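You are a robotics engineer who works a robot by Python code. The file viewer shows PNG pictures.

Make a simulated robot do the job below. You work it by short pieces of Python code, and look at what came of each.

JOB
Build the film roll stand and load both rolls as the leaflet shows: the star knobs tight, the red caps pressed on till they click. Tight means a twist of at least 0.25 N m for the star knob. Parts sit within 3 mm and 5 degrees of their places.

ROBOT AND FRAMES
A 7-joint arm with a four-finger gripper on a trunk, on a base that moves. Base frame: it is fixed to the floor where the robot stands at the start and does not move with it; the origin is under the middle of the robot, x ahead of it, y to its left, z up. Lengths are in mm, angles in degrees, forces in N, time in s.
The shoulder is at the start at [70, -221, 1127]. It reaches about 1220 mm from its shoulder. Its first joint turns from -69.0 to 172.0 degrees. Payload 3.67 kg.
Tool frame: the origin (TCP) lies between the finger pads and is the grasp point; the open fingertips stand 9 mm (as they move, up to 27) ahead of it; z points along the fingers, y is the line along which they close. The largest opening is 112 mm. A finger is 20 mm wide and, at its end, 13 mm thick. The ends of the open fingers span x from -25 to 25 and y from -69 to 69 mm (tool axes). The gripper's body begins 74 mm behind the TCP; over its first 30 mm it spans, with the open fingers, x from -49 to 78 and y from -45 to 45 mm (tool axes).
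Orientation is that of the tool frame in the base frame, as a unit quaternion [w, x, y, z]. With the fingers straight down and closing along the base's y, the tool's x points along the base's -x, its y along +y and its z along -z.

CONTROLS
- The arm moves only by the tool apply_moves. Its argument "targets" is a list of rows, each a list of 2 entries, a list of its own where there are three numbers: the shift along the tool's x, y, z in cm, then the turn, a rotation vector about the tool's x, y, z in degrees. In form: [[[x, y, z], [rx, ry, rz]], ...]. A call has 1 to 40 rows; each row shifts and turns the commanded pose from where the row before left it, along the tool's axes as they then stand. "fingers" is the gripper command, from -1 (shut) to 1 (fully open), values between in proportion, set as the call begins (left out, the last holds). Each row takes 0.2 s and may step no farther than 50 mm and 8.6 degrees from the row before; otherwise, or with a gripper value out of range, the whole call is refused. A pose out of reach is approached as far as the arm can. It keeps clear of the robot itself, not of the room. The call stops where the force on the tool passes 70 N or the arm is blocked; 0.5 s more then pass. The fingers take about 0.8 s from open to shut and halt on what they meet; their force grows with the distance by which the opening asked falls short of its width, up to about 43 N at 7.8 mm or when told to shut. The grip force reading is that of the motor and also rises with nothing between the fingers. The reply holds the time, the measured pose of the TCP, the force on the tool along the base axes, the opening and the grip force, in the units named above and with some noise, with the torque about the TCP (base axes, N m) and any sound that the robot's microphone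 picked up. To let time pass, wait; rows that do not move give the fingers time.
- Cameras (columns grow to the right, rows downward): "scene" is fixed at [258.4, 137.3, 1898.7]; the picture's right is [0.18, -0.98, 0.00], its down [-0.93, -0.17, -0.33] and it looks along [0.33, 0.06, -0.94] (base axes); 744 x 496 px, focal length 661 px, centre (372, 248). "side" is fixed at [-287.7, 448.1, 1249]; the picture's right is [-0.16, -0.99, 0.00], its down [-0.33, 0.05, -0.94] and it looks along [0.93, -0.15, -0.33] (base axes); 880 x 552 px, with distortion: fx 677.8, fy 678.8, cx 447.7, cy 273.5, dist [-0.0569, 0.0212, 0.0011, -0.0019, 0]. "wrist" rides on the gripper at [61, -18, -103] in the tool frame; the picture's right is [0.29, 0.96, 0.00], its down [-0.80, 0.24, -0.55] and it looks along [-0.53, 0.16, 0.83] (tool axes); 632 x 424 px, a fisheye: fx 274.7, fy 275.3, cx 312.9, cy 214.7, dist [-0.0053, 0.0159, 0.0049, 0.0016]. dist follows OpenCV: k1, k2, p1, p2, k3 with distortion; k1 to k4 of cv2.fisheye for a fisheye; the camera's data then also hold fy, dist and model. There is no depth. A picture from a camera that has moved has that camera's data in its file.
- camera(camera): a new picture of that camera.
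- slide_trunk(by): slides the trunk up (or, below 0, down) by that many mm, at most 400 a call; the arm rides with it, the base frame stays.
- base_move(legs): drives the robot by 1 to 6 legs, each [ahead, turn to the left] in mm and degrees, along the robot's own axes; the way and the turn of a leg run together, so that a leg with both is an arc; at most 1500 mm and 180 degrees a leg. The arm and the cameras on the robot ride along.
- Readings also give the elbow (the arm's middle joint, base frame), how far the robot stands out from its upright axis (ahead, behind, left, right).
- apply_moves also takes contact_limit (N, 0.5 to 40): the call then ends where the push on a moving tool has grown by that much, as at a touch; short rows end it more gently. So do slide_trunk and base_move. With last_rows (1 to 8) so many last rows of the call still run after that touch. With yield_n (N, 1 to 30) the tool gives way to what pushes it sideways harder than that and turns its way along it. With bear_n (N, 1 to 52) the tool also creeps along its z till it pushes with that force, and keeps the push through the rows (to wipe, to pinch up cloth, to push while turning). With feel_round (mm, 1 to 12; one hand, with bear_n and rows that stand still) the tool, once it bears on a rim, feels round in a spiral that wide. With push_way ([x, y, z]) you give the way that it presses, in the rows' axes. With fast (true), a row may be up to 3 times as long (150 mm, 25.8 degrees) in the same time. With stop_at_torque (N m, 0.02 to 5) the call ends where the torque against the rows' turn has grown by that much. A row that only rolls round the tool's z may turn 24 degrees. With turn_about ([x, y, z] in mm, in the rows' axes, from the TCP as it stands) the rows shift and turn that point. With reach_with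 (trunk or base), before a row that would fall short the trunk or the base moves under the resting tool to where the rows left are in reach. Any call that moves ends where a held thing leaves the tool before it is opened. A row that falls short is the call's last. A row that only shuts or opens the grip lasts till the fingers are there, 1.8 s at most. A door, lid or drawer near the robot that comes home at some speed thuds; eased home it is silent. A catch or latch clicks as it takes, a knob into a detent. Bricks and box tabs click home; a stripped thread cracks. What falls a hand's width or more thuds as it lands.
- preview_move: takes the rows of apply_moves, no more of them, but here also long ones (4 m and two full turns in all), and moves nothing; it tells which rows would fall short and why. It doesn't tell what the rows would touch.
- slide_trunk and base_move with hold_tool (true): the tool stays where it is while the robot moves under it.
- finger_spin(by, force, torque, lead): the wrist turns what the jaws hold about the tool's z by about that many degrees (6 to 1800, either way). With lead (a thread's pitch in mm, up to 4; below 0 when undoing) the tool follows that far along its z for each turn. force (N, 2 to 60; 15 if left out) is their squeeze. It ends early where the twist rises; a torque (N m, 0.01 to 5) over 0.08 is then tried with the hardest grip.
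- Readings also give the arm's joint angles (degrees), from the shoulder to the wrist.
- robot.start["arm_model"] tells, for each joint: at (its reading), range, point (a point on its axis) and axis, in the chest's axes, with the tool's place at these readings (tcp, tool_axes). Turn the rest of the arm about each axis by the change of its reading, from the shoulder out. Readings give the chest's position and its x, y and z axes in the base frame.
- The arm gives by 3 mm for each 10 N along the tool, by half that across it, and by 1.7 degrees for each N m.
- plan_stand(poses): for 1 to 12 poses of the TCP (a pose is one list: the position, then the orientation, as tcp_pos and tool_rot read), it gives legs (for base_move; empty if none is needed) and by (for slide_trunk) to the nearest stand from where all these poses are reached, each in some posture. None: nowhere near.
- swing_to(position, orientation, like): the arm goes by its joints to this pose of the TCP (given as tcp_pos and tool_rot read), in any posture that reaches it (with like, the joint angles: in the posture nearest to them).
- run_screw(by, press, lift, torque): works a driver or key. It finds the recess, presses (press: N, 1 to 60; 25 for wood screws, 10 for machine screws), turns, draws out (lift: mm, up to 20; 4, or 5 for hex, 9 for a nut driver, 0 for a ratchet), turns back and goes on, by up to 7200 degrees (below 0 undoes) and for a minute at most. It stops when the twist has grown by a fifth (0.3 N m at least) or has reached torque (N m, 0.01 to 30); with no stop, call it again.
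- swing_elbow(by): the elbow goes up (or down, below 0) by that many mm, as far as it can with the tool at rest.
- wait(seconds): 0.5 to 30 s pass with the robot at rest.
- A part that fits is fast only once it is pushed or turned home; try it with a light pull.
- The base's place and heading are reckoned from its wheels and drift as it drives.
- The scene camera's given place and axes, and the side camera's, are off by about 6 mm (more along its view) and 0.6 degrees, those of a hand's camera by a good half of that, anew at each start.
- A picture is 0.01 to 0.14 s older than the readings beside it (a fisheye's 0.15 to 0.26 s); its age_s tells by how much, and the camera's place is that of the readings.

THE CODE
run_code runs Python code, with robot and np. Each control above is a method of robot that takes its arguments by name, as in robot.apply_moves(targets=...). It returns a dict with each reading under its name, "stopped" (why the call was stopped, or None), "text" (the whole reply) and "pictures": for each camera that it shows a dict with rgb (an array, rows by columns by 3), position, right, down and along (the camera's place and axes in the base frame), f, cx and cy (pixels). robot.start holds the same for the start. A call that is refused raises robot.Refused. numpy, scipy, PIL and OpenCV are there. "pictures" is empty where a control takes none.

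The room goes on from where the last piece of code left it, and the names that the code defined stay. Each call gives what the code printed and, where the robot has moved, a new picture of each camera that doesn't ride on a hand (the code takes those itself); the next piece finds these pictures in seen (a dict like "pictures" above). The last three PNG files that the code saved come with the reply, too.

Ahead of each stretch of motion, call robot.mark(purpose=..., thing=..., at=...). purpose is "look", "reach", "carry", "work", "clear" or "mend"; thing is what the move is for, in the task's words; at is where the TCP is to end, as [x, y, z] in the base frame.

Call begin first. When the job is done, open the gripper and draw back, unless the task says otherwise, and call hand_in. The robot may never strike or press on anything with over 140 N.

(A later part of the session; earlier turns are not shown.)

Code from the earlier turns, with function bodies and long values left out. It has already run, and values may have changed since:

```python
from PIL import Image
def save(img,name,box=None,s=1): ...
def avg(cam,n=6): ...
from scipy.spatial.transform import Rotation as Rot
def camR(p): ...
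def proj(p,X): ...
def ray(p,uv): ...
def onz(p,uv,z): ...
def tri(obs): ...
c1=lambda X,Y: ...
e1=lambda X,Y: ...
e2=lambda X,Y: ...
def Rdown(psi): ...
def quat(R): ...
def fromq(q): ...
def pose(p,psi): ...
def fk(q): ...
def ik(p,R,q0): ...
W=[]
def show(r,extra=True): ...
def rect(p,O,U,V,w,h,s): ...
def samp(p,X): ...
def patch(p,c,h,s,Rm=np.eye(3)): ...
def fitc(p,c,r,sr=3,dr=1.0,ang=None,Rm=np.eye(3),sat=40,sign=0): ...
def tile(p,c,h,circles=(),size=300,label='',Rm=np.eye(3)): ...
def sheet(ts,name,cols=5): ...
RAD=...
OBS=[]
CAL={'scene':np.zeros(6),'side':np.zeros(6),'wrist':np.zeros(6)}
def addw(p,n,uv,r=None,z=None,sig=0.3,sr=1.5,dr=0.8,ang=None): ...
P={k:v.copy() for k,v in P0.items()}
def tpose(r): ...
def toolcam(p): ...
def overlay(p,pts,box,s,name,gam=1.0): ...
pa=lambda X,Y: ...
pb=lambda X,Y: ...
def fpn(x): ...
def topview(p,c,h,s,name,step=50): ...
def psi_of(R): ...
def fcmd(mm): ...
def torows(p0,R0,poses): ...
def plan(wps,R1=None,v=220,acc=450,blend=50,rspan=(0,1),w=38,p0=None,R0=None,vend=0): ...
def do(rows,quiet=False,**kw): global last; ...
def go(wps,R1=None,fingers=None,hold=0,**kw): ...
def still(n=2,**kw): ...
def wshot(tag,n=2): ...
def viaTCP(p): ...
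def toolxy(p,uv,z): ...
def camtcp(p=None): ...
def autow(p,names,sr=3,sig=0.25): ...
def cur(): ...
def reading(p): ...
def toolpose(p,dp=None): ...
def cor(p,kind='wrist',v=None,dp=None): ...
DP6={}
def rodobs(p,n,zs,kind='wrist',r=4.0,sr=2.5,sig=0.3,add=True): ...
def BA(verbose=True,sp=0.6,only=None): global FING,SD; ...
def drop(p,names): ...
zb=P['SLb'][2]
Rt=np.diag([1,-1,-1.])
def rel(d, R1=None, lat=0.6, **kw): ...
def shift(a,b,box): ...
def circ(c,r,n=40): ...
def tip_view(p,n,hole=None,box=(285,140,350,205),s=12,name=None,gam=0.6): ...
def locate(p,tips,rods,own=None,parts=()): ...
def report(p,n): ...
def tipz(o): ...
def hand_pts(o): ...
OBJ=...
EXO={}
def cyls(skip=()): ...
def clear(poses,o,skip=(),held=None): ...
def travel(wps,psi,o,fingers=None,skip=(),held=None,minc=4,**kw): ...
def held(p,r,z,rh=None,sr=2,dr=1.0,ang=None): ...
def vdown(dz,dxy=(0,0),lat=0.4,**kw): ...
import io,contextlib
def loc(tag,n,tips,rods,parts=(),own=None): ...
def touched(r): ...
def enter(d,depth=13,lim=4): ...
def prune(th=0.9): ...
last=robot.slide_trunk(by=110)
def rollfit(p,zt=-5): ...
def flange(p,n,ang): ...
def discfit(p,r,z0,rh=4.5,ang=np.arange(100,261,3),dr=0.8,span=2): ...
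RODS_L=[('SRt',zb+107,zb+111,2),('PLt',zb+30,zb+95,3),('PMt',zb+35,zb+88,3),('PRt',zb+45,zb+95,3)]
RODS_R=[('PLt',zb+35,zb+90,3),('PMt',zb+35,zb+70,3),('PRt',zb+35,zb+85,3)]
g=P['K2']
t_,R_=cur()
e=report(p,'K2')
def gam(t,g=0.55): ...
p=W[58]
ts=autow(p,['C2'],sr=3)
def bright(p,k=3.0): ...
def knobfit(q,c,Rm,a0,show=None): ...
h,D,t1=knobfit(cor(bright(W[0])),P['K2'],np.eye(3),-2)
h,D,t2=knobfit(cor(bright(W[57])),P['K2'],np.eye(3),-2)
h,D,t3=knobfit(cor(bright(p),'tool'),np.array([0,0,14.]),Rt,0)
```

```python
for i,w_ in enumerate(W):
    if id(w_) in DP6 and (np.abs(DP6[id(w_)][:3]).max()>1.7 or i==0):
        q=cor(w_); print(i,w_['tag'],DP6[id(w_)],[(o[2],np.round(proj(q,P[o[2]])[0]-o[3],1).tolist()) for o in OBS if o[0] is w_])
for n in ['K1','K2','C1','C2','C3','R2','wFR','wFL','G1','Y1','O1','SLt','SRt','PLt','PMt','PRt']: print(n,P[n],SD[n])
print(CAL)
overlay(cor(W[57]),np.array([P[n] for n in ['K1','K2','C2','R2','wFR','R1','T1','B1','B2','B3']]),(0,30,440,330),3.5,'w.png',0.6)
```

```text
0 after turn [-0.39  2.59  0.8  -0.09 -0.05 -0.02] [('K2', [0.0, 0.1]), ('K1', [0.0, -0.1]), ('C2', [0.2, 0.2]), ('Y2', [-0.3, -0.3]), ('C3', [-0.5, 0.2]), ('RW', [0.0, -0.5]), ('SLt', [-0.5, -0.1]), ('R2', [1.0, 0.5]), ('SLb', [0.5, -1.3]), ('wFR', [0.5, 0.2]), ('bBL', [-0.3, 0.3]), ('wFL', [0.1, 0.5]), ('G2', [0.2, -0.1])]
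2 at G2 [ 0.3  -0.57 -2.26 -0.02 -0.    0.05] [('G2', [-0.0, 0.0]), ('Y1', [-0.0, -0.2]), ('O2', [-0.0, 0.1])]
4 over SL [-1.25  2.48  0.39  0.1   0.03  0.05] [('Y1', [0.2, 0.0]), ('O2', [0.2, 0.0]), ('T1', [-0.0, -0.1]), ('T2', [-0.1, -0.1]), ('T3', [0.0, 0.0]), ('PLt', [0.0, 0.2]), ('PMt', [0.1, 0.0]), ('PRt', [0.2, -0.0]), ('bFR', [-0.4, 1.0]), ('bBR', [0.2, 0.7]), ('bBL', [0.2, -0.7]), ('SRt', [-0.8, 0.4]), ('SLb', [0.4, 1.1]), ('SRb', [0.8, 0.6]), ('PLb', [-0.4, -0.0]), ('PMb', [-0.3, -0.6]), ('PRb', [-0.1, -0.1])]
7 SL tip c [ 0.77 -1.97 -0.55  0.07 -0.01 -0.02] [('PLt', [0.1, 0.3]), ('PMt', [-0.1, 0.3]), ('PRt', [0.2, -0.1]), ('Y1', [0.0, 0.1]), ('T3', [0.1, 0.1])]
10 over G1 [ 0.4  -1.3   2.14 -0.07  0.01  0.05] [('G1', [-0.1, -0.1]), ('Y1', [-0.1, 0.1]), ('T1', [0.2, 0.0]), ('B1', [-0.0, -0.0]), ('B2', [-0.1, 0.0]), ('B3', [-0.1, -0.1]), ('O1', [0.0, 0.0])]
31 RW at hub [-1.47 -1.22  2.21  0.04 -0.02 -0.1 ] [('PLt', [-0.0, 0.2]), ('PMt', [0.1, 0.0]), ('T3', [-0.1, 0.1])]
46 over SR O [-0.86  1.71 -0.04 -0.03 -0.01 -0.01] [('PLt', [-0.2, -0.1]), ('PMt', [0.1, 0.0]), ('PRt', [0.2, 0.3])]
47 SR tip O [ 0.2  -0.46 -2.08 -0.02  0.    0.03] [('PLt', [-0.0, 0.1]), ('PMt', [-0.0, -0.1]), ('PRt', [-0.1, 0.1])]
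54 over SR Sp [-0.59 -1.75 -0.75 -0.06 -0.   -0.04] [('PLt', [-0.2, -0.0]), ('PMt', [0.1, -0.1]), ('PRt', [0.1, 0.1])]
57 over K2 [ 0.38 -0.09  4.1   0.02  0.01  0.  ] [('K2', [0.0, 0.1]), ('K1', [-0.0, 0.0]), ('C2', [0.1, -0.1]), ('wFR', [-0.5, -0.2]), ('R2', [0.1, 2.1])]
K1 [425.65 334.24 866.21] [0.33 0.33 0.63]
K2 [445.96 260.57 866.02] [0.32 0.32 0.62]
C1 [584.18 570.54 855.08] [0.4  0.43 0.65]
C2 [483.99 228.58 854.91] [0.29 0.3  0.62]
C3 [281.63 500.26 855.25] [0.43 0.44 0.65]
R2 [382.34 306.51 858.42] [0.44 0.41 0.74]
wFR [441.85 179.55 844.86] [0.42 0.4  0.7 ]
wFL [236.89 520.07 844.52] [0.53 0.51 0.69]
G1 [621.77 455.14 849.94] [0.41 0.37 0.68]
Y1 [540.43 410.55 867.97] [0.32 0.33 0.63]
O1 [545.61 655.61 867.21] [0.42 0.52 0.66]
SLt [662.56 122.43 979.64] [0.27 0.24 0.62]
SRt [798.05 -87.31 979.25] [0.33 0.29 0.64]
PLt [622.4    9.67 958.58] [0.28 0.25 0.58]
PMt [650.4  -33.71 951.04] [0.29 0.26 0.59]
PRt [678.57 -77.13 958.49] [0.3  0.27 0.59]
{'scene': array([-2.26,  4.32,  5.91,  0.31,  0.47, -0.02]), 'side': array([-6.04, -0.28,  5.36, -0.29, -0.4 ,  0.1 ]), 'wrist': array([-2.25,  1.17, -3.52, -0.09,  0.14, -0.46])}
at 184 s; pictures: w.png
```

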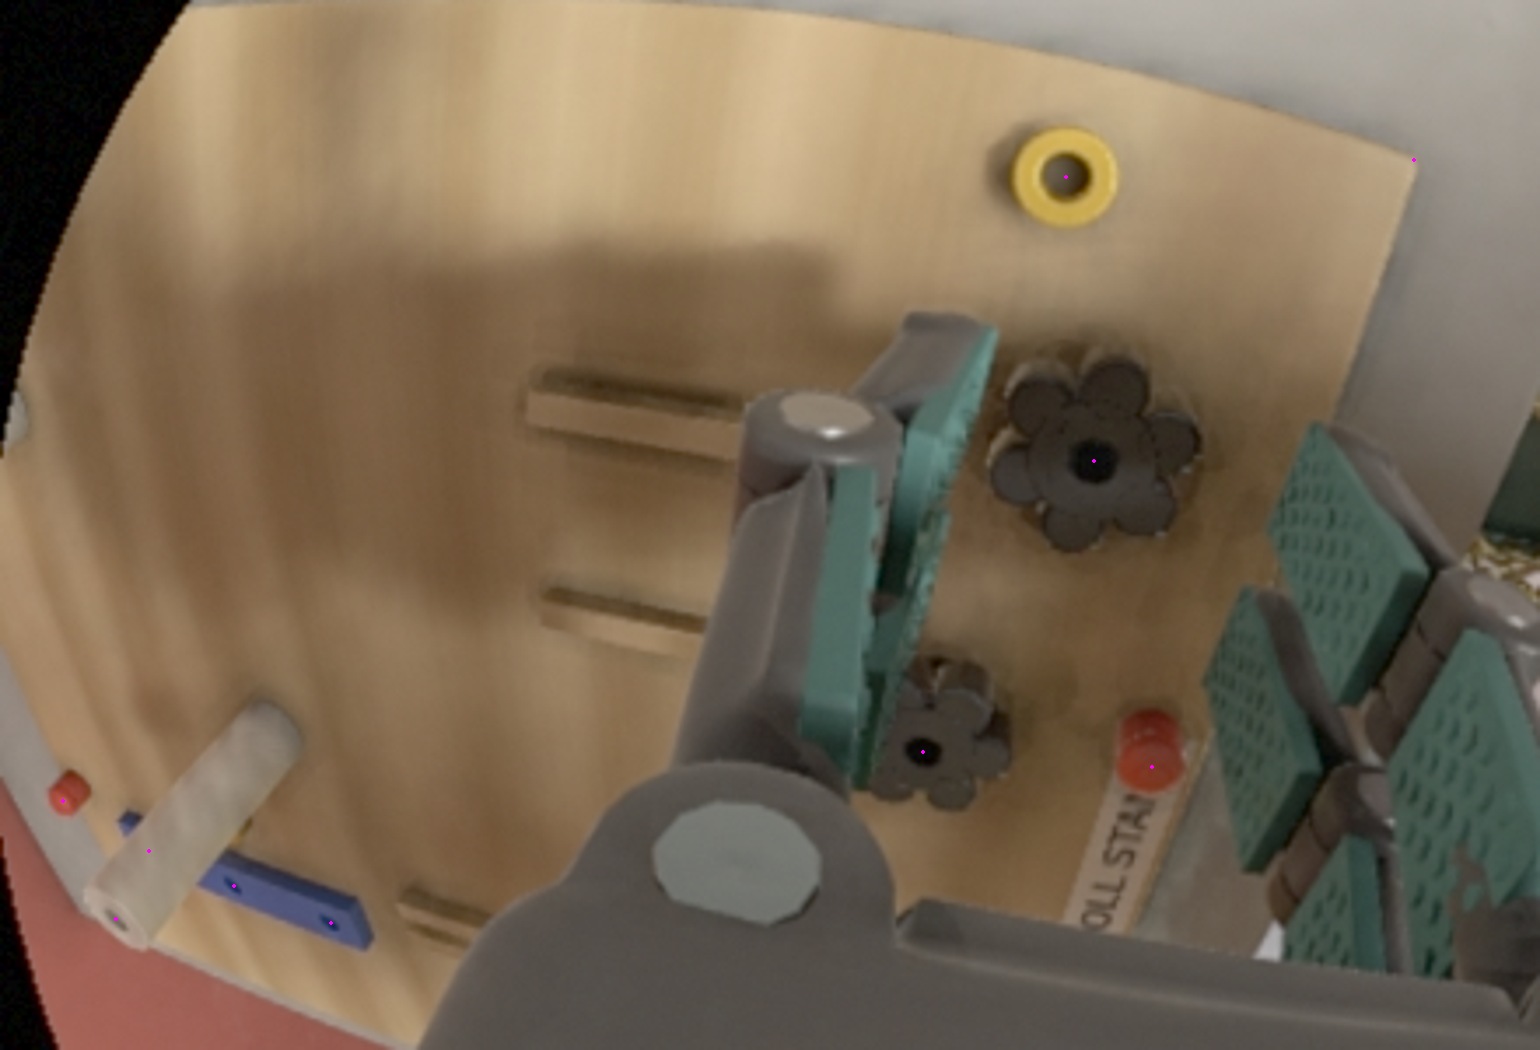

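```python
def bright(p,k=3.0):
    q={a:b for a,b in p.items() if a!='_f'}; q['rgb']=np.clip(p['rgb']*k,0,255); return q
p=W[58]; drop(W[57],['R2'])
addw(p,'wFR',np.array((873,160))/2-0.5,sig=0.6); ts=autow(p,['K1','B3','B2'],sr=4,sig=0.4)
BA(only=1,sp=1.0); e=report(p,'K2')
ts.append(tile(cor(p),P['C2'],14,[(P['C2'],4.3),(P['C2'],9)],250)); sheet(ts,'a.png')
overlay(cor(p),np.array([P[n] for n in ['K1','C2','R2','wFR','R1','T1','B1','B2','B3']]),(0,60,450,340),3.3,'w.png',0.6)
h,D,t3=knobfit(bright(cor(p,'tool')),np.array([0,0,e[2]]),Rt,0)
for w_ in W[40:]: print(w_['tag'],w_['age_s'],w_['state']['time'],DP6.get(id(w_),np.zeros(6))[:3])
```

```text
chi2/n 0.6 wrist [-2.22  1.17 -3.5  -0.09  0.15 -0.45] sd [0.14 0.27 0.54 0.03 0.03 0.03] cam in tool [  61.29  -20.41 -107.06]
wrist SR released [-1.44  0.68  0.    0.01 -0.01 -0.01] [] []
K2 in tool [ 0.96  2.21 14.01] tool [447.46 262.4  879.96] tilt [0.14 0.18]
hole [ 0.62  0.02 14.01] 4.27 lobes [ 1.31 -0.13 14.01] [13.37 13.76 13.59] [5.6 5.7 5.5 5.5 6.1 6.1]
SL tip O 0.219 118.1 [ 0.62 -0.12 -0.77]
SL in O 0.207 119.8 [ 0.22 -0.74 -0.93]
SL in O2 0.213 121.7 [ 0.36 -0.18 -0.76]
O on SL 0.217 125.5 [0. 0. 0.]
over O1 0.224 130.9 [-0.31 -0.27 -0.32]
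O1 gripped 0.213 132.9 [0. 0. 0.]
over SR O 0.198 138.9 [-0.87  1.71 -0.02]
SR tip O 0.219 140.6 [ 0.19 -0.46 -2.06]
SR in O 0.208 142.4 [-0.49 -0.16  0.44]
over Sp1 0.219 151.6 [-0.83 -0.48 -0.31]
Sp1 gripped 0.209 153.8 [0. 0. 0.]
over SL Sp 0.201 156.8 [-0.33 -0.45 -1.15]
Sp on SL 0.219 160.5 [-0.36 -0.11 -0.32]
over Sp2 0.225 164.7 [0.26 0.45 0.3 ]
over SR Sp 0.196 171.7 [-0.6  -1.75 -0.72]
Sp on SR 0.199 176.0 [ 0.09 -0.21  0.02]
Sp on SR b 0.211 176.6 [1.15 1.15 0.01]
over K2 0.209 181.4 [ 0.36 -0.06  3.82]
K2 gripped 0.201 184.4 [0.69 0.32 0.14]
at 184 s; pictures: a.png, w.png
```

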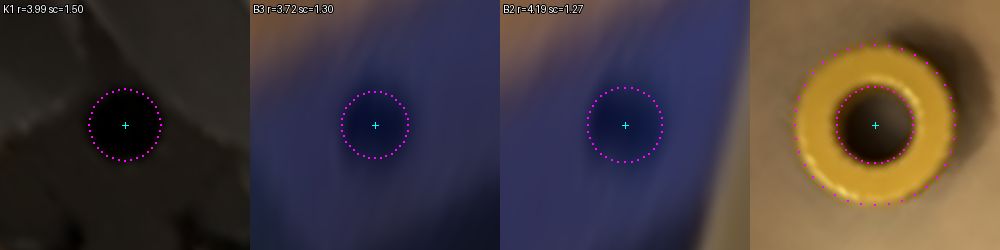

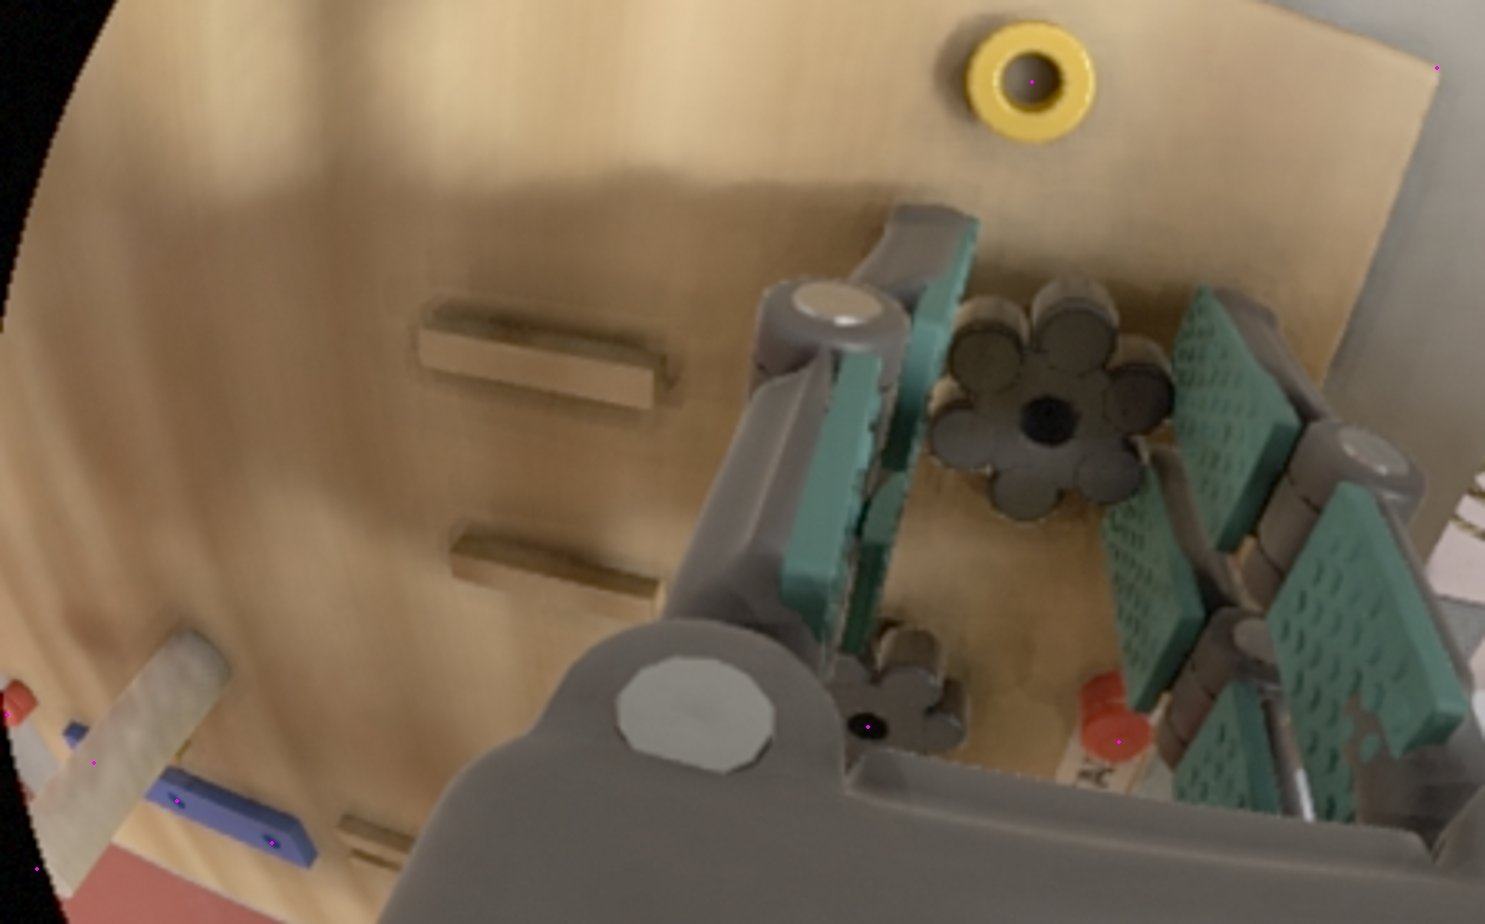

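```python
def settle():
    global last
    last=robot.wait(seconds=0.5)
OBJ.pop('K2',None); g=P['SLt']; t_,R_=cur()
robot.mark(purpose='carry',thing='star knob',at=[float(g[0]),float(g[1]),1012])
if travel([[t_[0],t_[1],990],[g[0]-45,g[1]+28,1072],[g[0],g[1],1075],[g[0],g[1],1034]],118,36,held=(19,34),blend=[60,55,24]):
    settle(); p=wshot('over SL K',3); save(p['rgb'],'w.png',s=2.5); print(last['elbow'])
    overlay(cor(p),np.array([P[n] for n in ['K1','C2','C3','R2','wFR','bFL','bBL','T1','T2','T3','PLt','PMt','PRt','B3','B2','SLt']]),(0,0,632,424),2.5,'w.png',0.8)
```

```text
clear [('C2', 12.1), ('SLt', 20.4), ('K1', 27.6), ('R2', 36.3), ('discL', 53.0)]
t 187.5 pos [662.3, 121.2, 1033.3] F [-0.4, 0.6, -0.6] T [-0.02, -0.02, -0.02] open 36.3 grip 41.9 stopped None
    joint angles: [130.8, 67.7, 44.7, 125.9, -81.9, -76.3, -24.6]
    joints allow a turn about the tool's z of: [200.0, -140.0]
    psi 117.65 tilt [-0.13  0.01]
W 59 cam in tool [  61.26  -18.97 -101.89] [-0.13  0.07  0.03]
[651.1, -345.9, 1363.4]
at 188 s; pictures: scene, side, w.png
```

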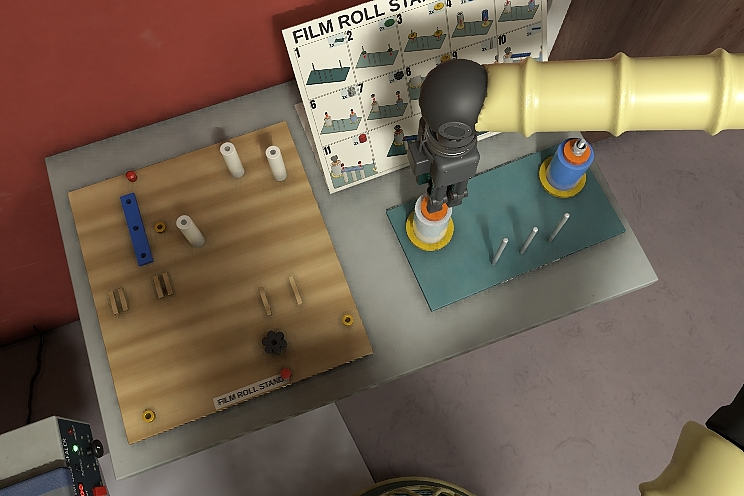

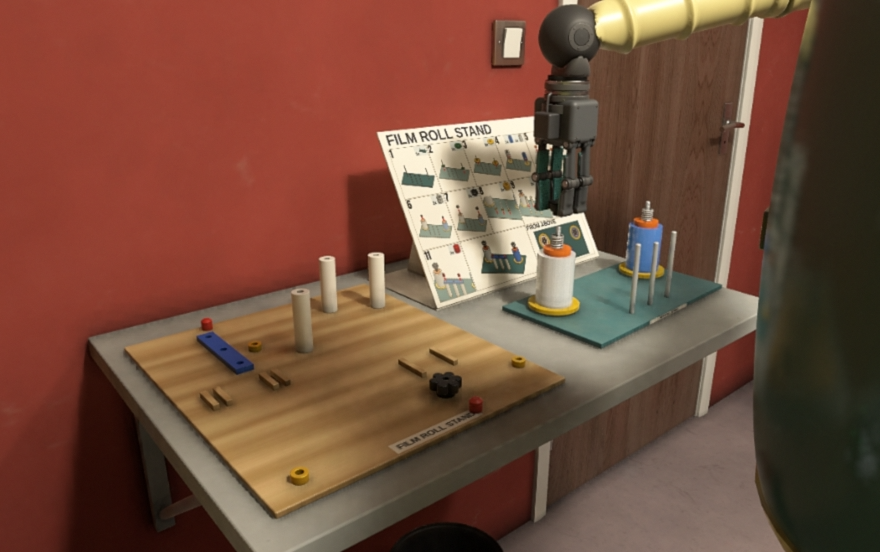

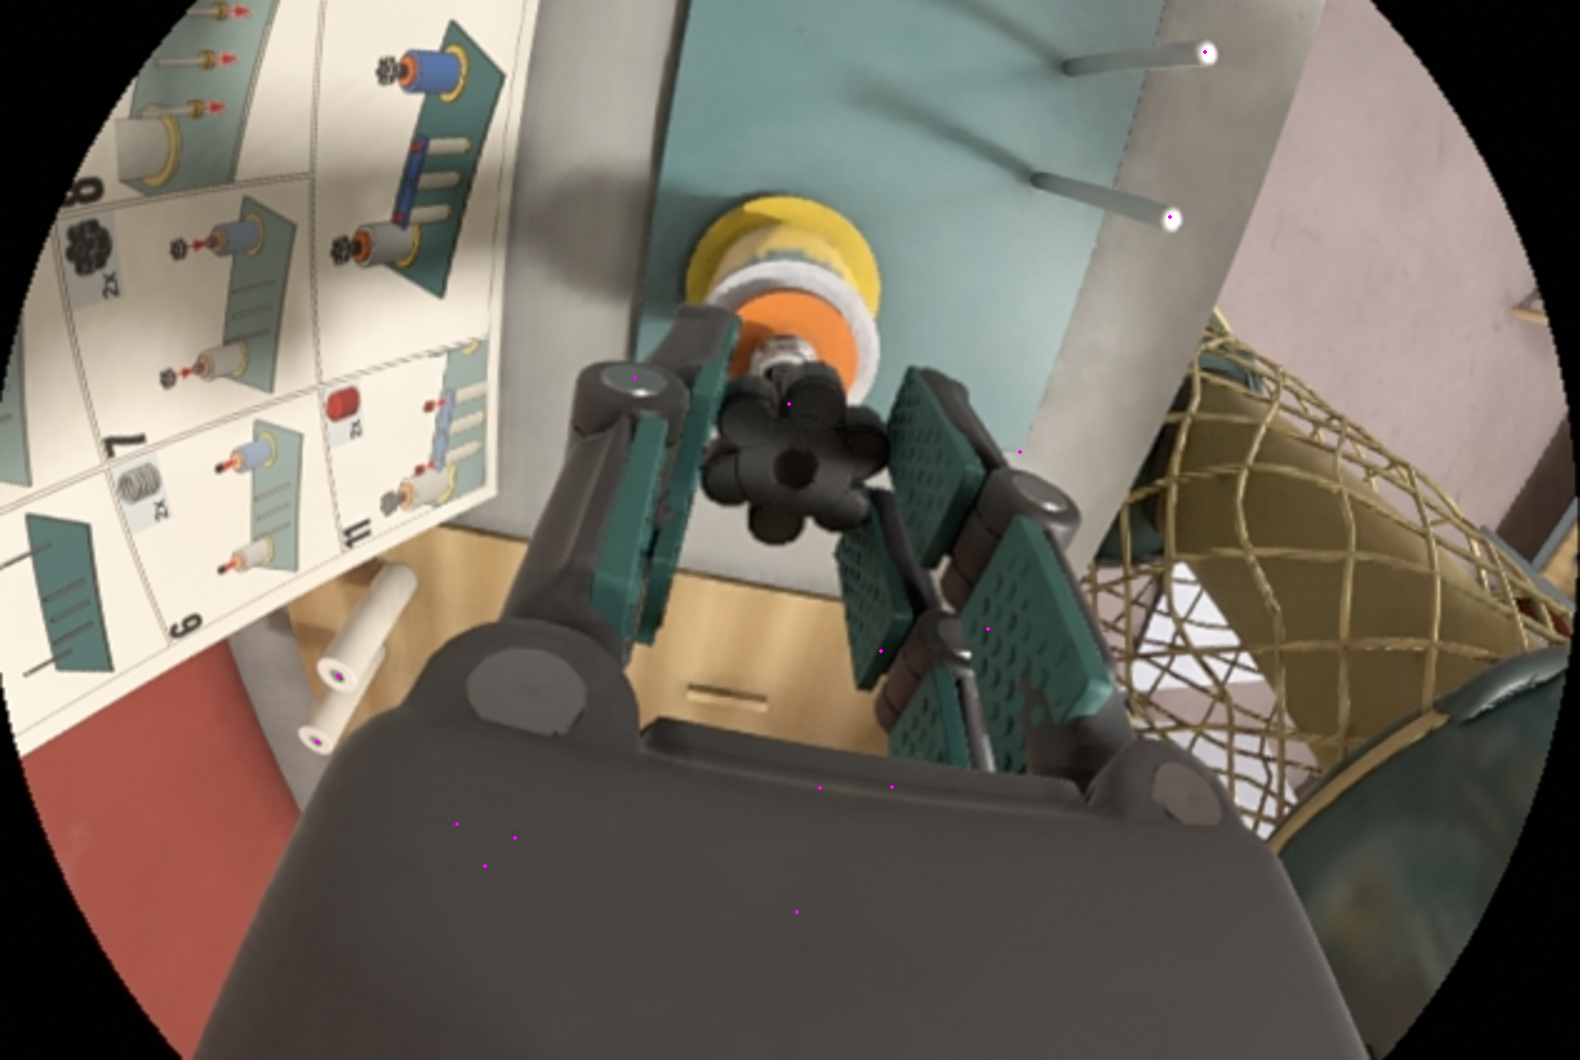

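```python
def stack(p,n):
    q=cor(p); t_,R_=toolpose(p); ps=psi_of(Rot.from_matrix(R_)); out=[]
    for r,z,a in [(21,945,np.arange(-20,85,3)),(29,937.5,np.arange(-20,85,3)),(40,852,np.arange(-75,60,3))]:
        c,rr,sc=fitc(q,[P[n][0],P[n][1],z],r,sr=1.8,dr=0,ang=ps+180-a); out.append((c-P[n])[:2])
    print('stack off rod (world)',np.round(out,2).tolist())
RODS_K=[('PLt',zb+30,zb+90,3),('PMt',zb+30,zb+85,3)]
p=W[59]
for i in range(2):
    with contextlib.redirect_stdout(io.StringIO()): ts=locate(p,['PLt','PMt'],RODS_K,None,['T2','T3'])
    BA(False,sp=1.0)
e=report(p,'SLt'); print(DP6[id(p)]); stack(p,'SLt'); stack(W[51],'SLt')
h,D,t3=knobfit(bright(cor(p,'tool'),2),np.array([0,0,14.]),Rt,0); sheet(ts,'b.png',6)
cK=np.array([h[0],h[1]])
rel([e[0]-cK[0],e[1]-cK[1],e[2]-38.5],v=50,acc=200,lat=0.85); settle()
p,e=loc('SL tip K','SLt',['PLt','PMt'],RODS_K,['T2','T3']); stack(p,'SLt')
```

```text
chi2/n 0.61 wrist [-2.19  1.14 -3.54 -0.08  0.16 -0.44] sd [0.14 0.27 0.52 0.03 0.03 0.03] cam in tool [  61.33  -20.4  -107.08]
chi2/n 0.61 wrist [-2.19  1.14 -3.54 -0.08  0.16 -0.44] sd [0.14 0.27 0.52 0.03 0.03 0.03] cam in tool [  61.33  -20.39 -107.08]
SLt in tool [-1.37 -0.23 51.26] tool [ 663.12  120.94 1030.95] tilt [-0.14  0.16]
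[ 0.16 -0.27 -1.06  0.14  0.03  0.08]
stack off rod (world) [[1.52, -0.56], [0.3, 0.78], [0.71, 0.9]]
stack off rod (world) [[-1.11, -0.96], [0.37, 0.68], [0.36, 0.47]]
hole [ 0.83  0.17 14.  ] 4.41 lobes [ 1.47 -0.23 14.  ] [13.95 13.84 13.67] [5.8 5.7 5.8 5.6 5.7 5.8]
t 189.0 pos [662.2, 123.0, 1019.2] F [0.2, 0.4, 0.1] T [0.01, 0.0, -0.04] open 36.3 grip 42.4 stopped None
    joint angles: [129.8, 67.1, 44.1, 125.8, -82.9, -74.8, -24.1]
    joints allow a turn about the tool's z of: [300.0, -140.0]
    psi 117.7 tilt [-0.11  0.  ]
W 60 cam in tool [  59.36  -17.92 -103.29] [-0.12  0.03  0.12]
chi2/n 0.61 wrist [-2.17  1.12 -3.59 -0.07  0.17 -0.43] sd [0.14 0.27 0.51 0.03 0.03 0.03] cam in tool [  61.39  -20.39 -107.11]
chi2/n 0.61 wrist [-2.17  1.12 -3.59 -0.07  0.17 -0.43] sd [0.14 0.27 0.51 0.03 0.03 0.03] cam in tool [  61.38  -20.39 -107.11]
dp [ 0.3   0.13 -0.66  0.17  0.03  0.05]
SLt in tool [ 1.79  0.25 38.88] tool [ 662.02  123.97 1018.63] tilt [-0.14  0.18]
stack off rod (world) [[1.37, -0.64], [0.3, 0.76], [0.58, 0.74]]
at 189 s; pictures: scene, side, b.png, a.png
```

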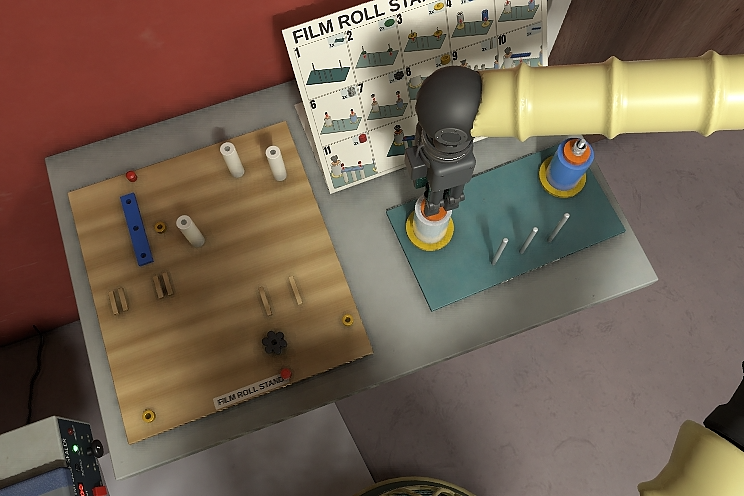

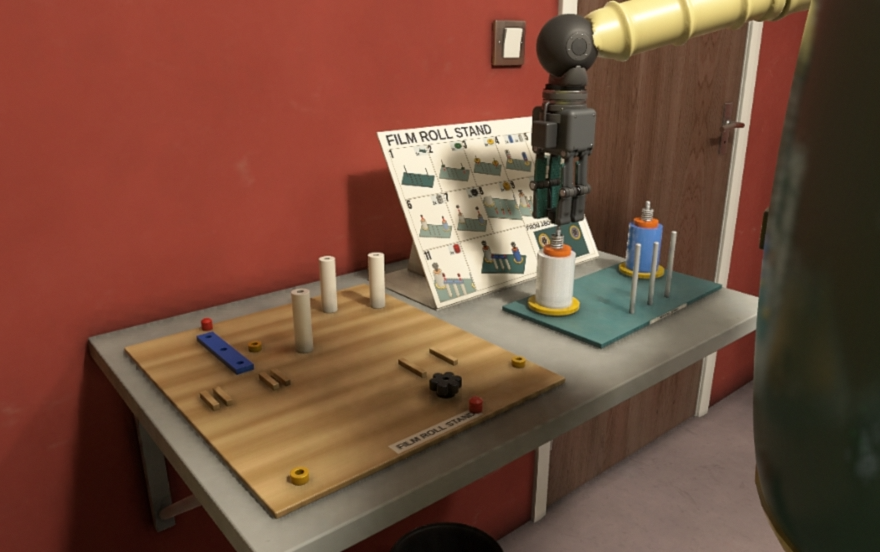

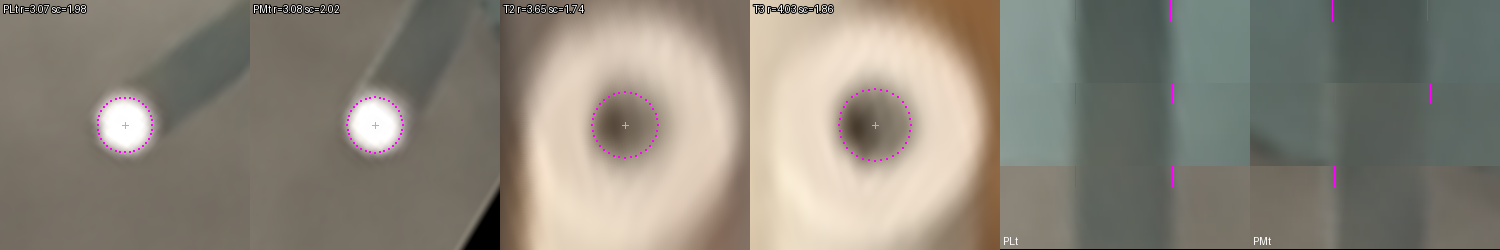

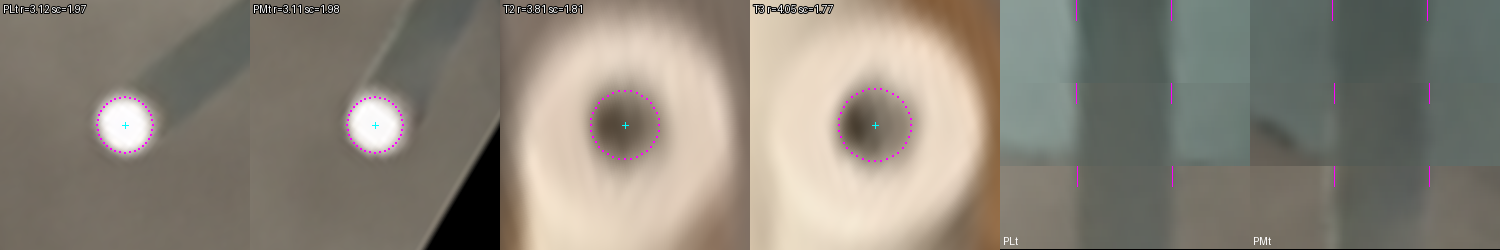

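```python
d=e[:2]-np.array([0.75,0.1])
rows=[[[d[0]*0.06,d[1]*0.06,0.1],[0,0,0]],[[d[0]*0.025,d[1]*0.025,0.12],[0,0,0]]]+[[[0,0,0.12],[0,0,0]]]*10
r=do(rows,contact_limit=4); settle(); show(last)
p,e=loc('SL on K','SLt',['PLt','PMt'],RODS_K,['T2','T3']); stack(p,'SLt')
h,D,t3=knobfit(bright(cor(p,'tool'),2),np.array([0,0,14.]),Rt,0)
overlay(p,[],(240,90,400,240),6,'w.png',0.6)
d_=avg('side',4); save(d_['rgb'],'d.png',(530,195,595,265),12)
```

```text
t 192.7 pos [661.1, 123.1, 1005.8] F [-1.6, 1.1, 1.5] T [0.01, 0.01, -0.02] open 36.3 grip 42.4 stopped stopped in row 12: the force on the tool changed by as much as was asked; the commanded pose now lies on the row's line, as far along as the tool got
    joint angles: [128.9, 67.0, 43.3, 125.8, -84.0, -73.5, -23.9]
    joints allow a turn about the tool's z of: [310.0, -140.0]
    stopped in row 12: the force on the tool changed by as much as was asked; the commanded pose now lies on the row's line, as far along as the tool got
    psi 117.64 tilt [-0.14  0.1 ]
t 193.2 pos [661.0, 123.1, 1005.8] F [-2.4, 1.1, 1.0] T [0.06, 0.0, -0.04] open 36.7 grip 42.7 stopped None
    mean force: [-2.24, 0.89, 0.72]
    joint angles: [128.9, 67.1, 43.3, 125.8, -84.0, -73.5, -23.9]
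W 61 cam in tool [  61.22  -19.22 -103.36] [ 0.05 -0.04 -0.03]
chi2/n 0.62 wrist [-2.16  1.09 -3.67 -0.06  0.17 -0.43] sd [0.14 0.27 0.5  0.03 0.03 0.03] cam in tool [  61.45  -20.4  -107.16]
chi2/n 0.62 wrist [-2.16  1.09 -3.67 -0.06  0.17 -0.43] sd [0.14 0.27 0.5  0.03 0.03 0.03] cam in tool [  61.45  -20.4  -107.16]
dp [ 0.71 -0.05 -0.44  0.11  0.03  0.08]
SLt in tool [ 0.94  0.23 25.44] tool [ 662.29  123.19 1005.27] tilt [-0.08  0.24]
stack off rod (world) [[1.91, -0.62], [0.56, 0.82], [0.91, 0.9]]
hole [ 0.66  0.03 14.  ] 4.34 lobes [ 1.3  -0.16 14.  ] [13.58 13.63 13.68] [6.5 6.1 5.8 5.5 5.7 5.8]
at 193 s; pictures: scene, side, a.png, w.png, d.png
```

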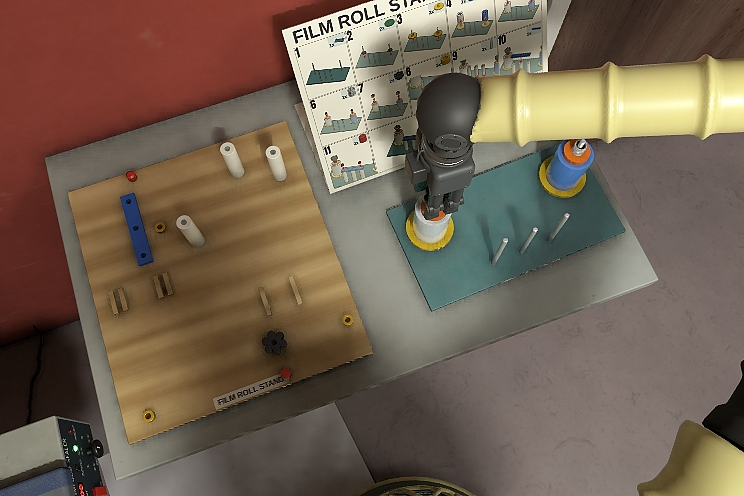

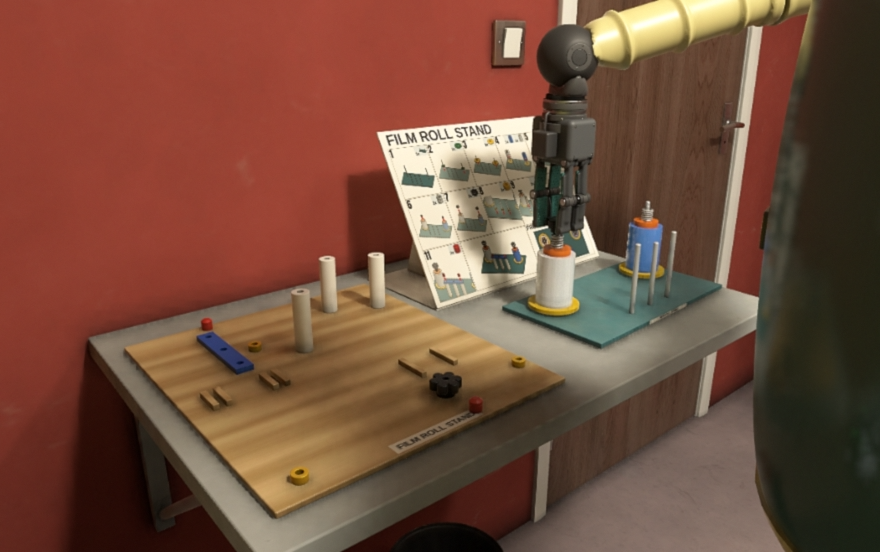

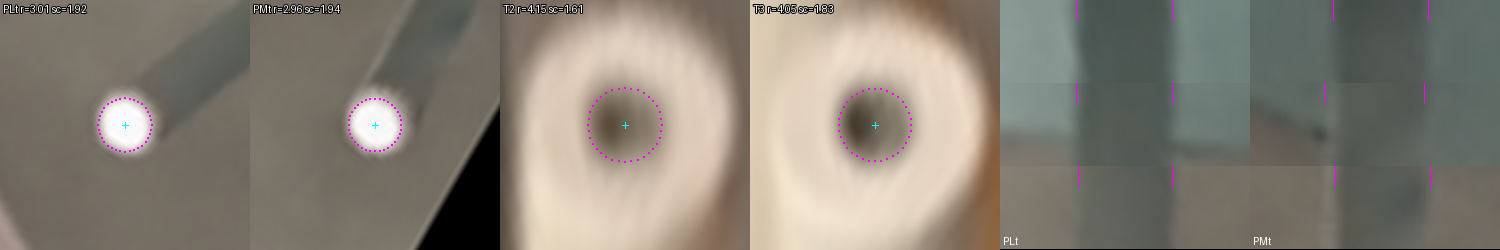

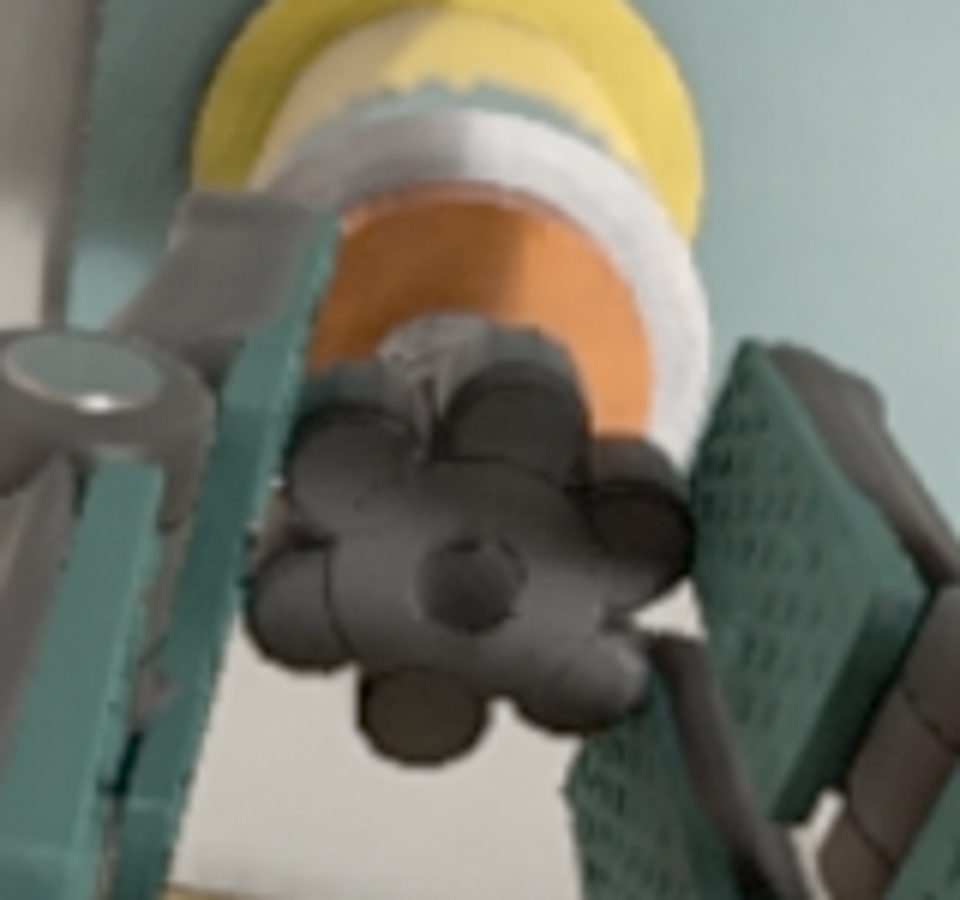

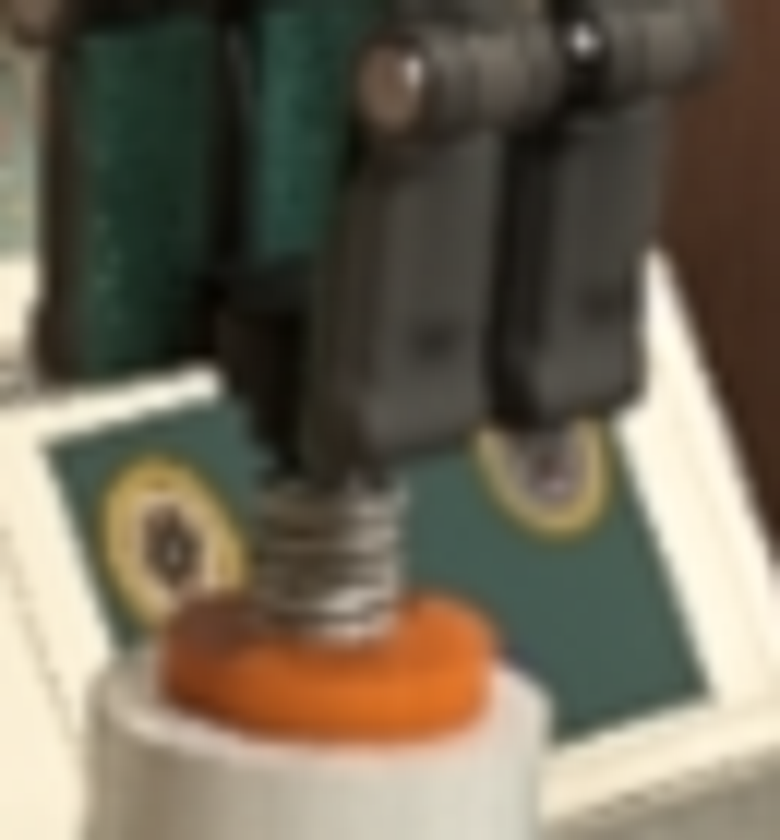

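```python
print(OBJ); print(EXO); print(RODS_L,RODS_R,RODS_K); print(RAD)
pw=avg('wrist',2); save(pw['rgb'],'a.png',None,2)
ps=avg('side',2); save(ps['rgb'],'b.png',None,1.5)
```

```text
{'T1': 12, 'T2': 12, 'T3': 12, 'K1': 20, 'C1': 9, 'C2': 9, 'C3': 9, 'R1': 8, 'R2': 8, 'B1': 13, 'B2': 13, 'B3': 13, 'SLt': 4, 'SRt': 4, 'PLt': 4, 'PMt': 4, 'PRt': 4}
{'rollL': (array([662.55, 122.36]), 29, 938), 'rollR': (array([798.09, -87.21]), 29, 938), 'discL': (array([662.7 , 122.51]), 21, 947), 'discR': (array([798.17, -87.23]), 21, 947)}
[('SRt', np.float64(953.872851540903), np.float64(957.872851540903), 2), ('PLt', np.float64(876.872851540903), np.float64(941.872851540903), 3), ('PMt', np.float64(881.872851540903), np.float64(934.872851540903), 3), ('PRt', np.float64(891.872851540903), np.float64(941.872851540903), 3)] [('PLt', np.float64(881.872851540903), np.float64(936.872851540903), 3), ('PMt', np.float64(881.872851540903), np.float64(916.872851540903), 3), ('PRt', np.float64(881.872851540903), np.float64(931.872851540903), 3)] [('PLt', np.float64(876.872851540903), np.float64(936.872851540903), 3), ('PMt', np.float64(876.872851540903), np.float64(931.872851540903), 3)]
{'G1': 4.9, 'G2': 4.9, 'Y1': 4.55, 'Y2': 4.55, 'RB': 13, 'RW': 13, 'O1': 4.5, 'O2': 4.5, 'T1': 4.55, 'T2': 4.55, 'T3': 4.55, 'K1': 4.1, 'K2': 4.1, 'C1': 4.3, 'C2': 4.3, 'C3': 4.3, 'B1': 4.4, 'B2': 4.4, 'B3': 4.4, 'PLt': 3.2, 'PMt': 3.2, 'PRt': 3.2, 'SRt': 3.3, 'SLt': 3.3}
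at 193 s; pictures: a.png, b.png
```

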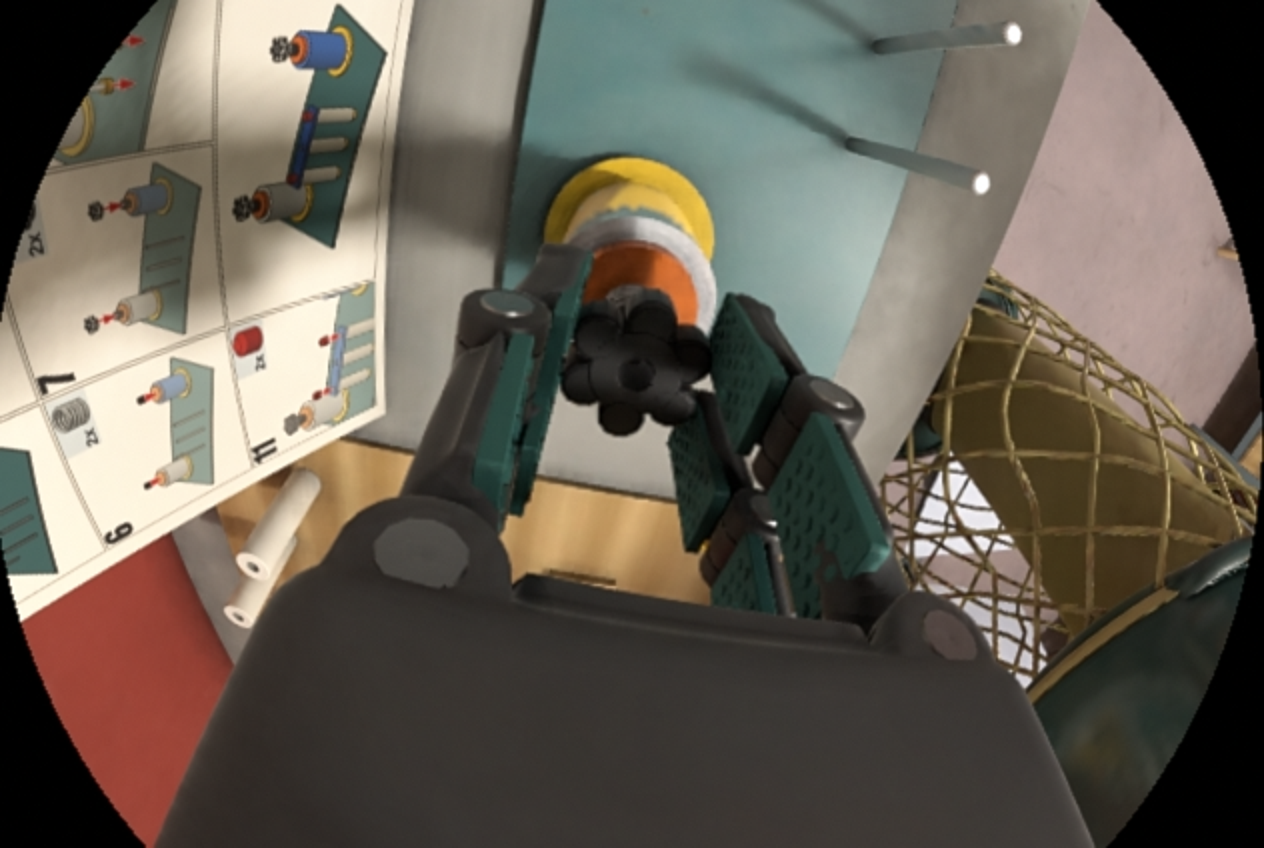

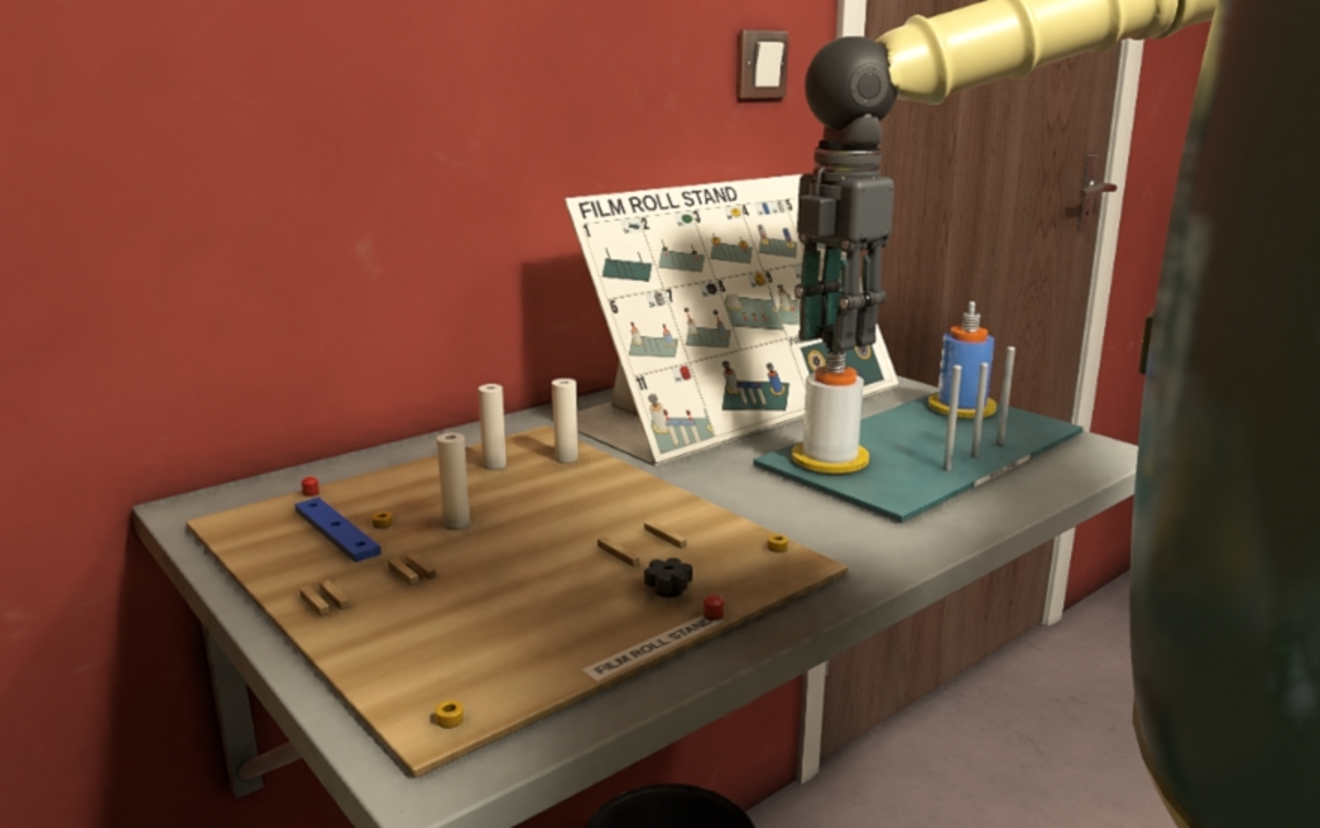

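```python
t0,R0=cur(); print(t0)
robot.mark(purpose='work',thing='star knob on the left spindle',at=[662,123,1004])
rows=[[[0,0,0],[0,0,a]] for a in [6,12,18,18,18,18,18,18,18,18,12,8]]
r=do(rows,bear_n=4,stop_at_torque=0.3,turn_about=[0.7,0.1,0])
print(r['text']); print(cur()[0])
```

```text
[ 661.58  123.24 1005.71]
t 196.4 pos [662.7, 120.7, 1005.6] F [-2.5, -2.9, 4.0] T [-0.03, -0.06, 0.03] open 36.7 grip 42.3 stopped None
    joint angles: [140.3, 60.0, 27.7, 125.8, -79.7, -64.5, 156.7]
    joints allow a turn about the tool's z of: [130.0, -330.0]
    psi -64.41 tilt [-0.03 -0.26]
time: 196.4
tcp_pos: [662.7, 120.7, 1005.6]
tool_rot: [0.001, 0.533, 0.846, -0.002]
ft_force: [-2.5, -2.9, 4.0]
ft_torque: [-0.03, -0.06, 0.03]
opening: 36.7
grip_force: 42.3
joint angles: [140.3, 60.0, 27.7, 125.8, -79.7, -64.5, 156.7]
elbow: [644.9, -316.8, 1430.4]
joints allow a turn about the tool's z of: [130.0, -330.0]
trunk travel left (down, up): [-686.0, 154.0]
robot x, y, heading: [-0.1, 1.1, 41.8]
stands out: [641.0, 280.0, 300.0, 762.0]
chest position: [-0.6, -0.8, 1238.9]
chest axes: [[0.745, 0.6671, 0.0002], [-0.6671, 0.745, 0.0005], [0.0002, -0.0005, 1.0]]
[ 661.71  121.24 1004.9 ]
at 196 s; pictures: scene, side
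```

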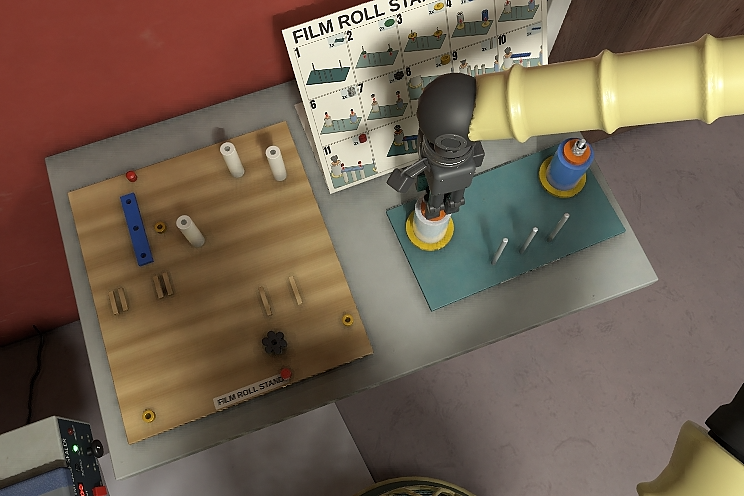

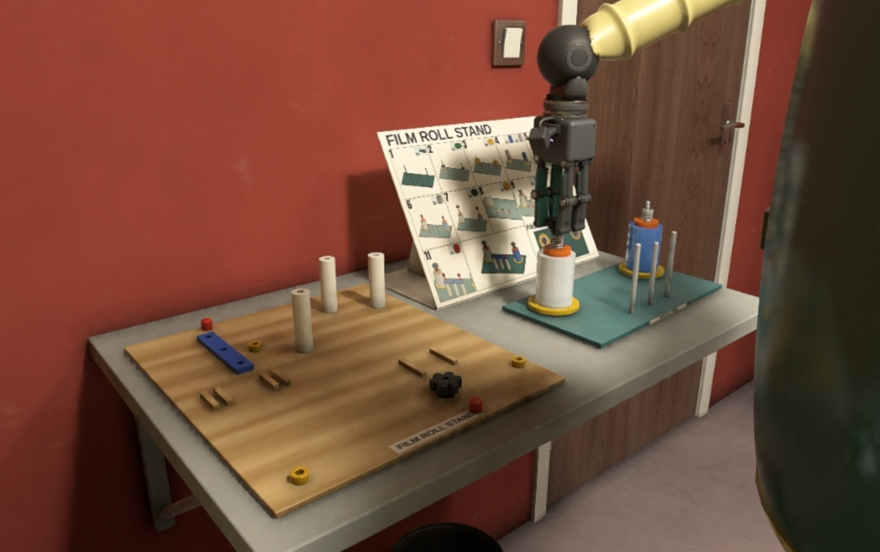

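```python
p=wshot('K2 turned',4); save(p['rgb'],'b.png',None,2)
overlay(cor(p),np.array([P[n] for n in ['SLt','SRt','PLt','PMt','PRt','T1','T2','T3','K1','C2','R2']]),(0,0,632,424),2,'a.png')
print(toolpose(W[61]))
```

```text
W 62 cam in tool [  62.84  -19.31 -102.1 ] [-0.02  0.01  0.02]
(array([ 662.29,  123.19, 1005.27]), array([[ 0.46, -0.89, -0.  ],
       [-0.89, -0.46,  0.  ],
       [-0.  , -0.  , -1.  ]]))
at 196 s; pictures: b.png, a.png
```

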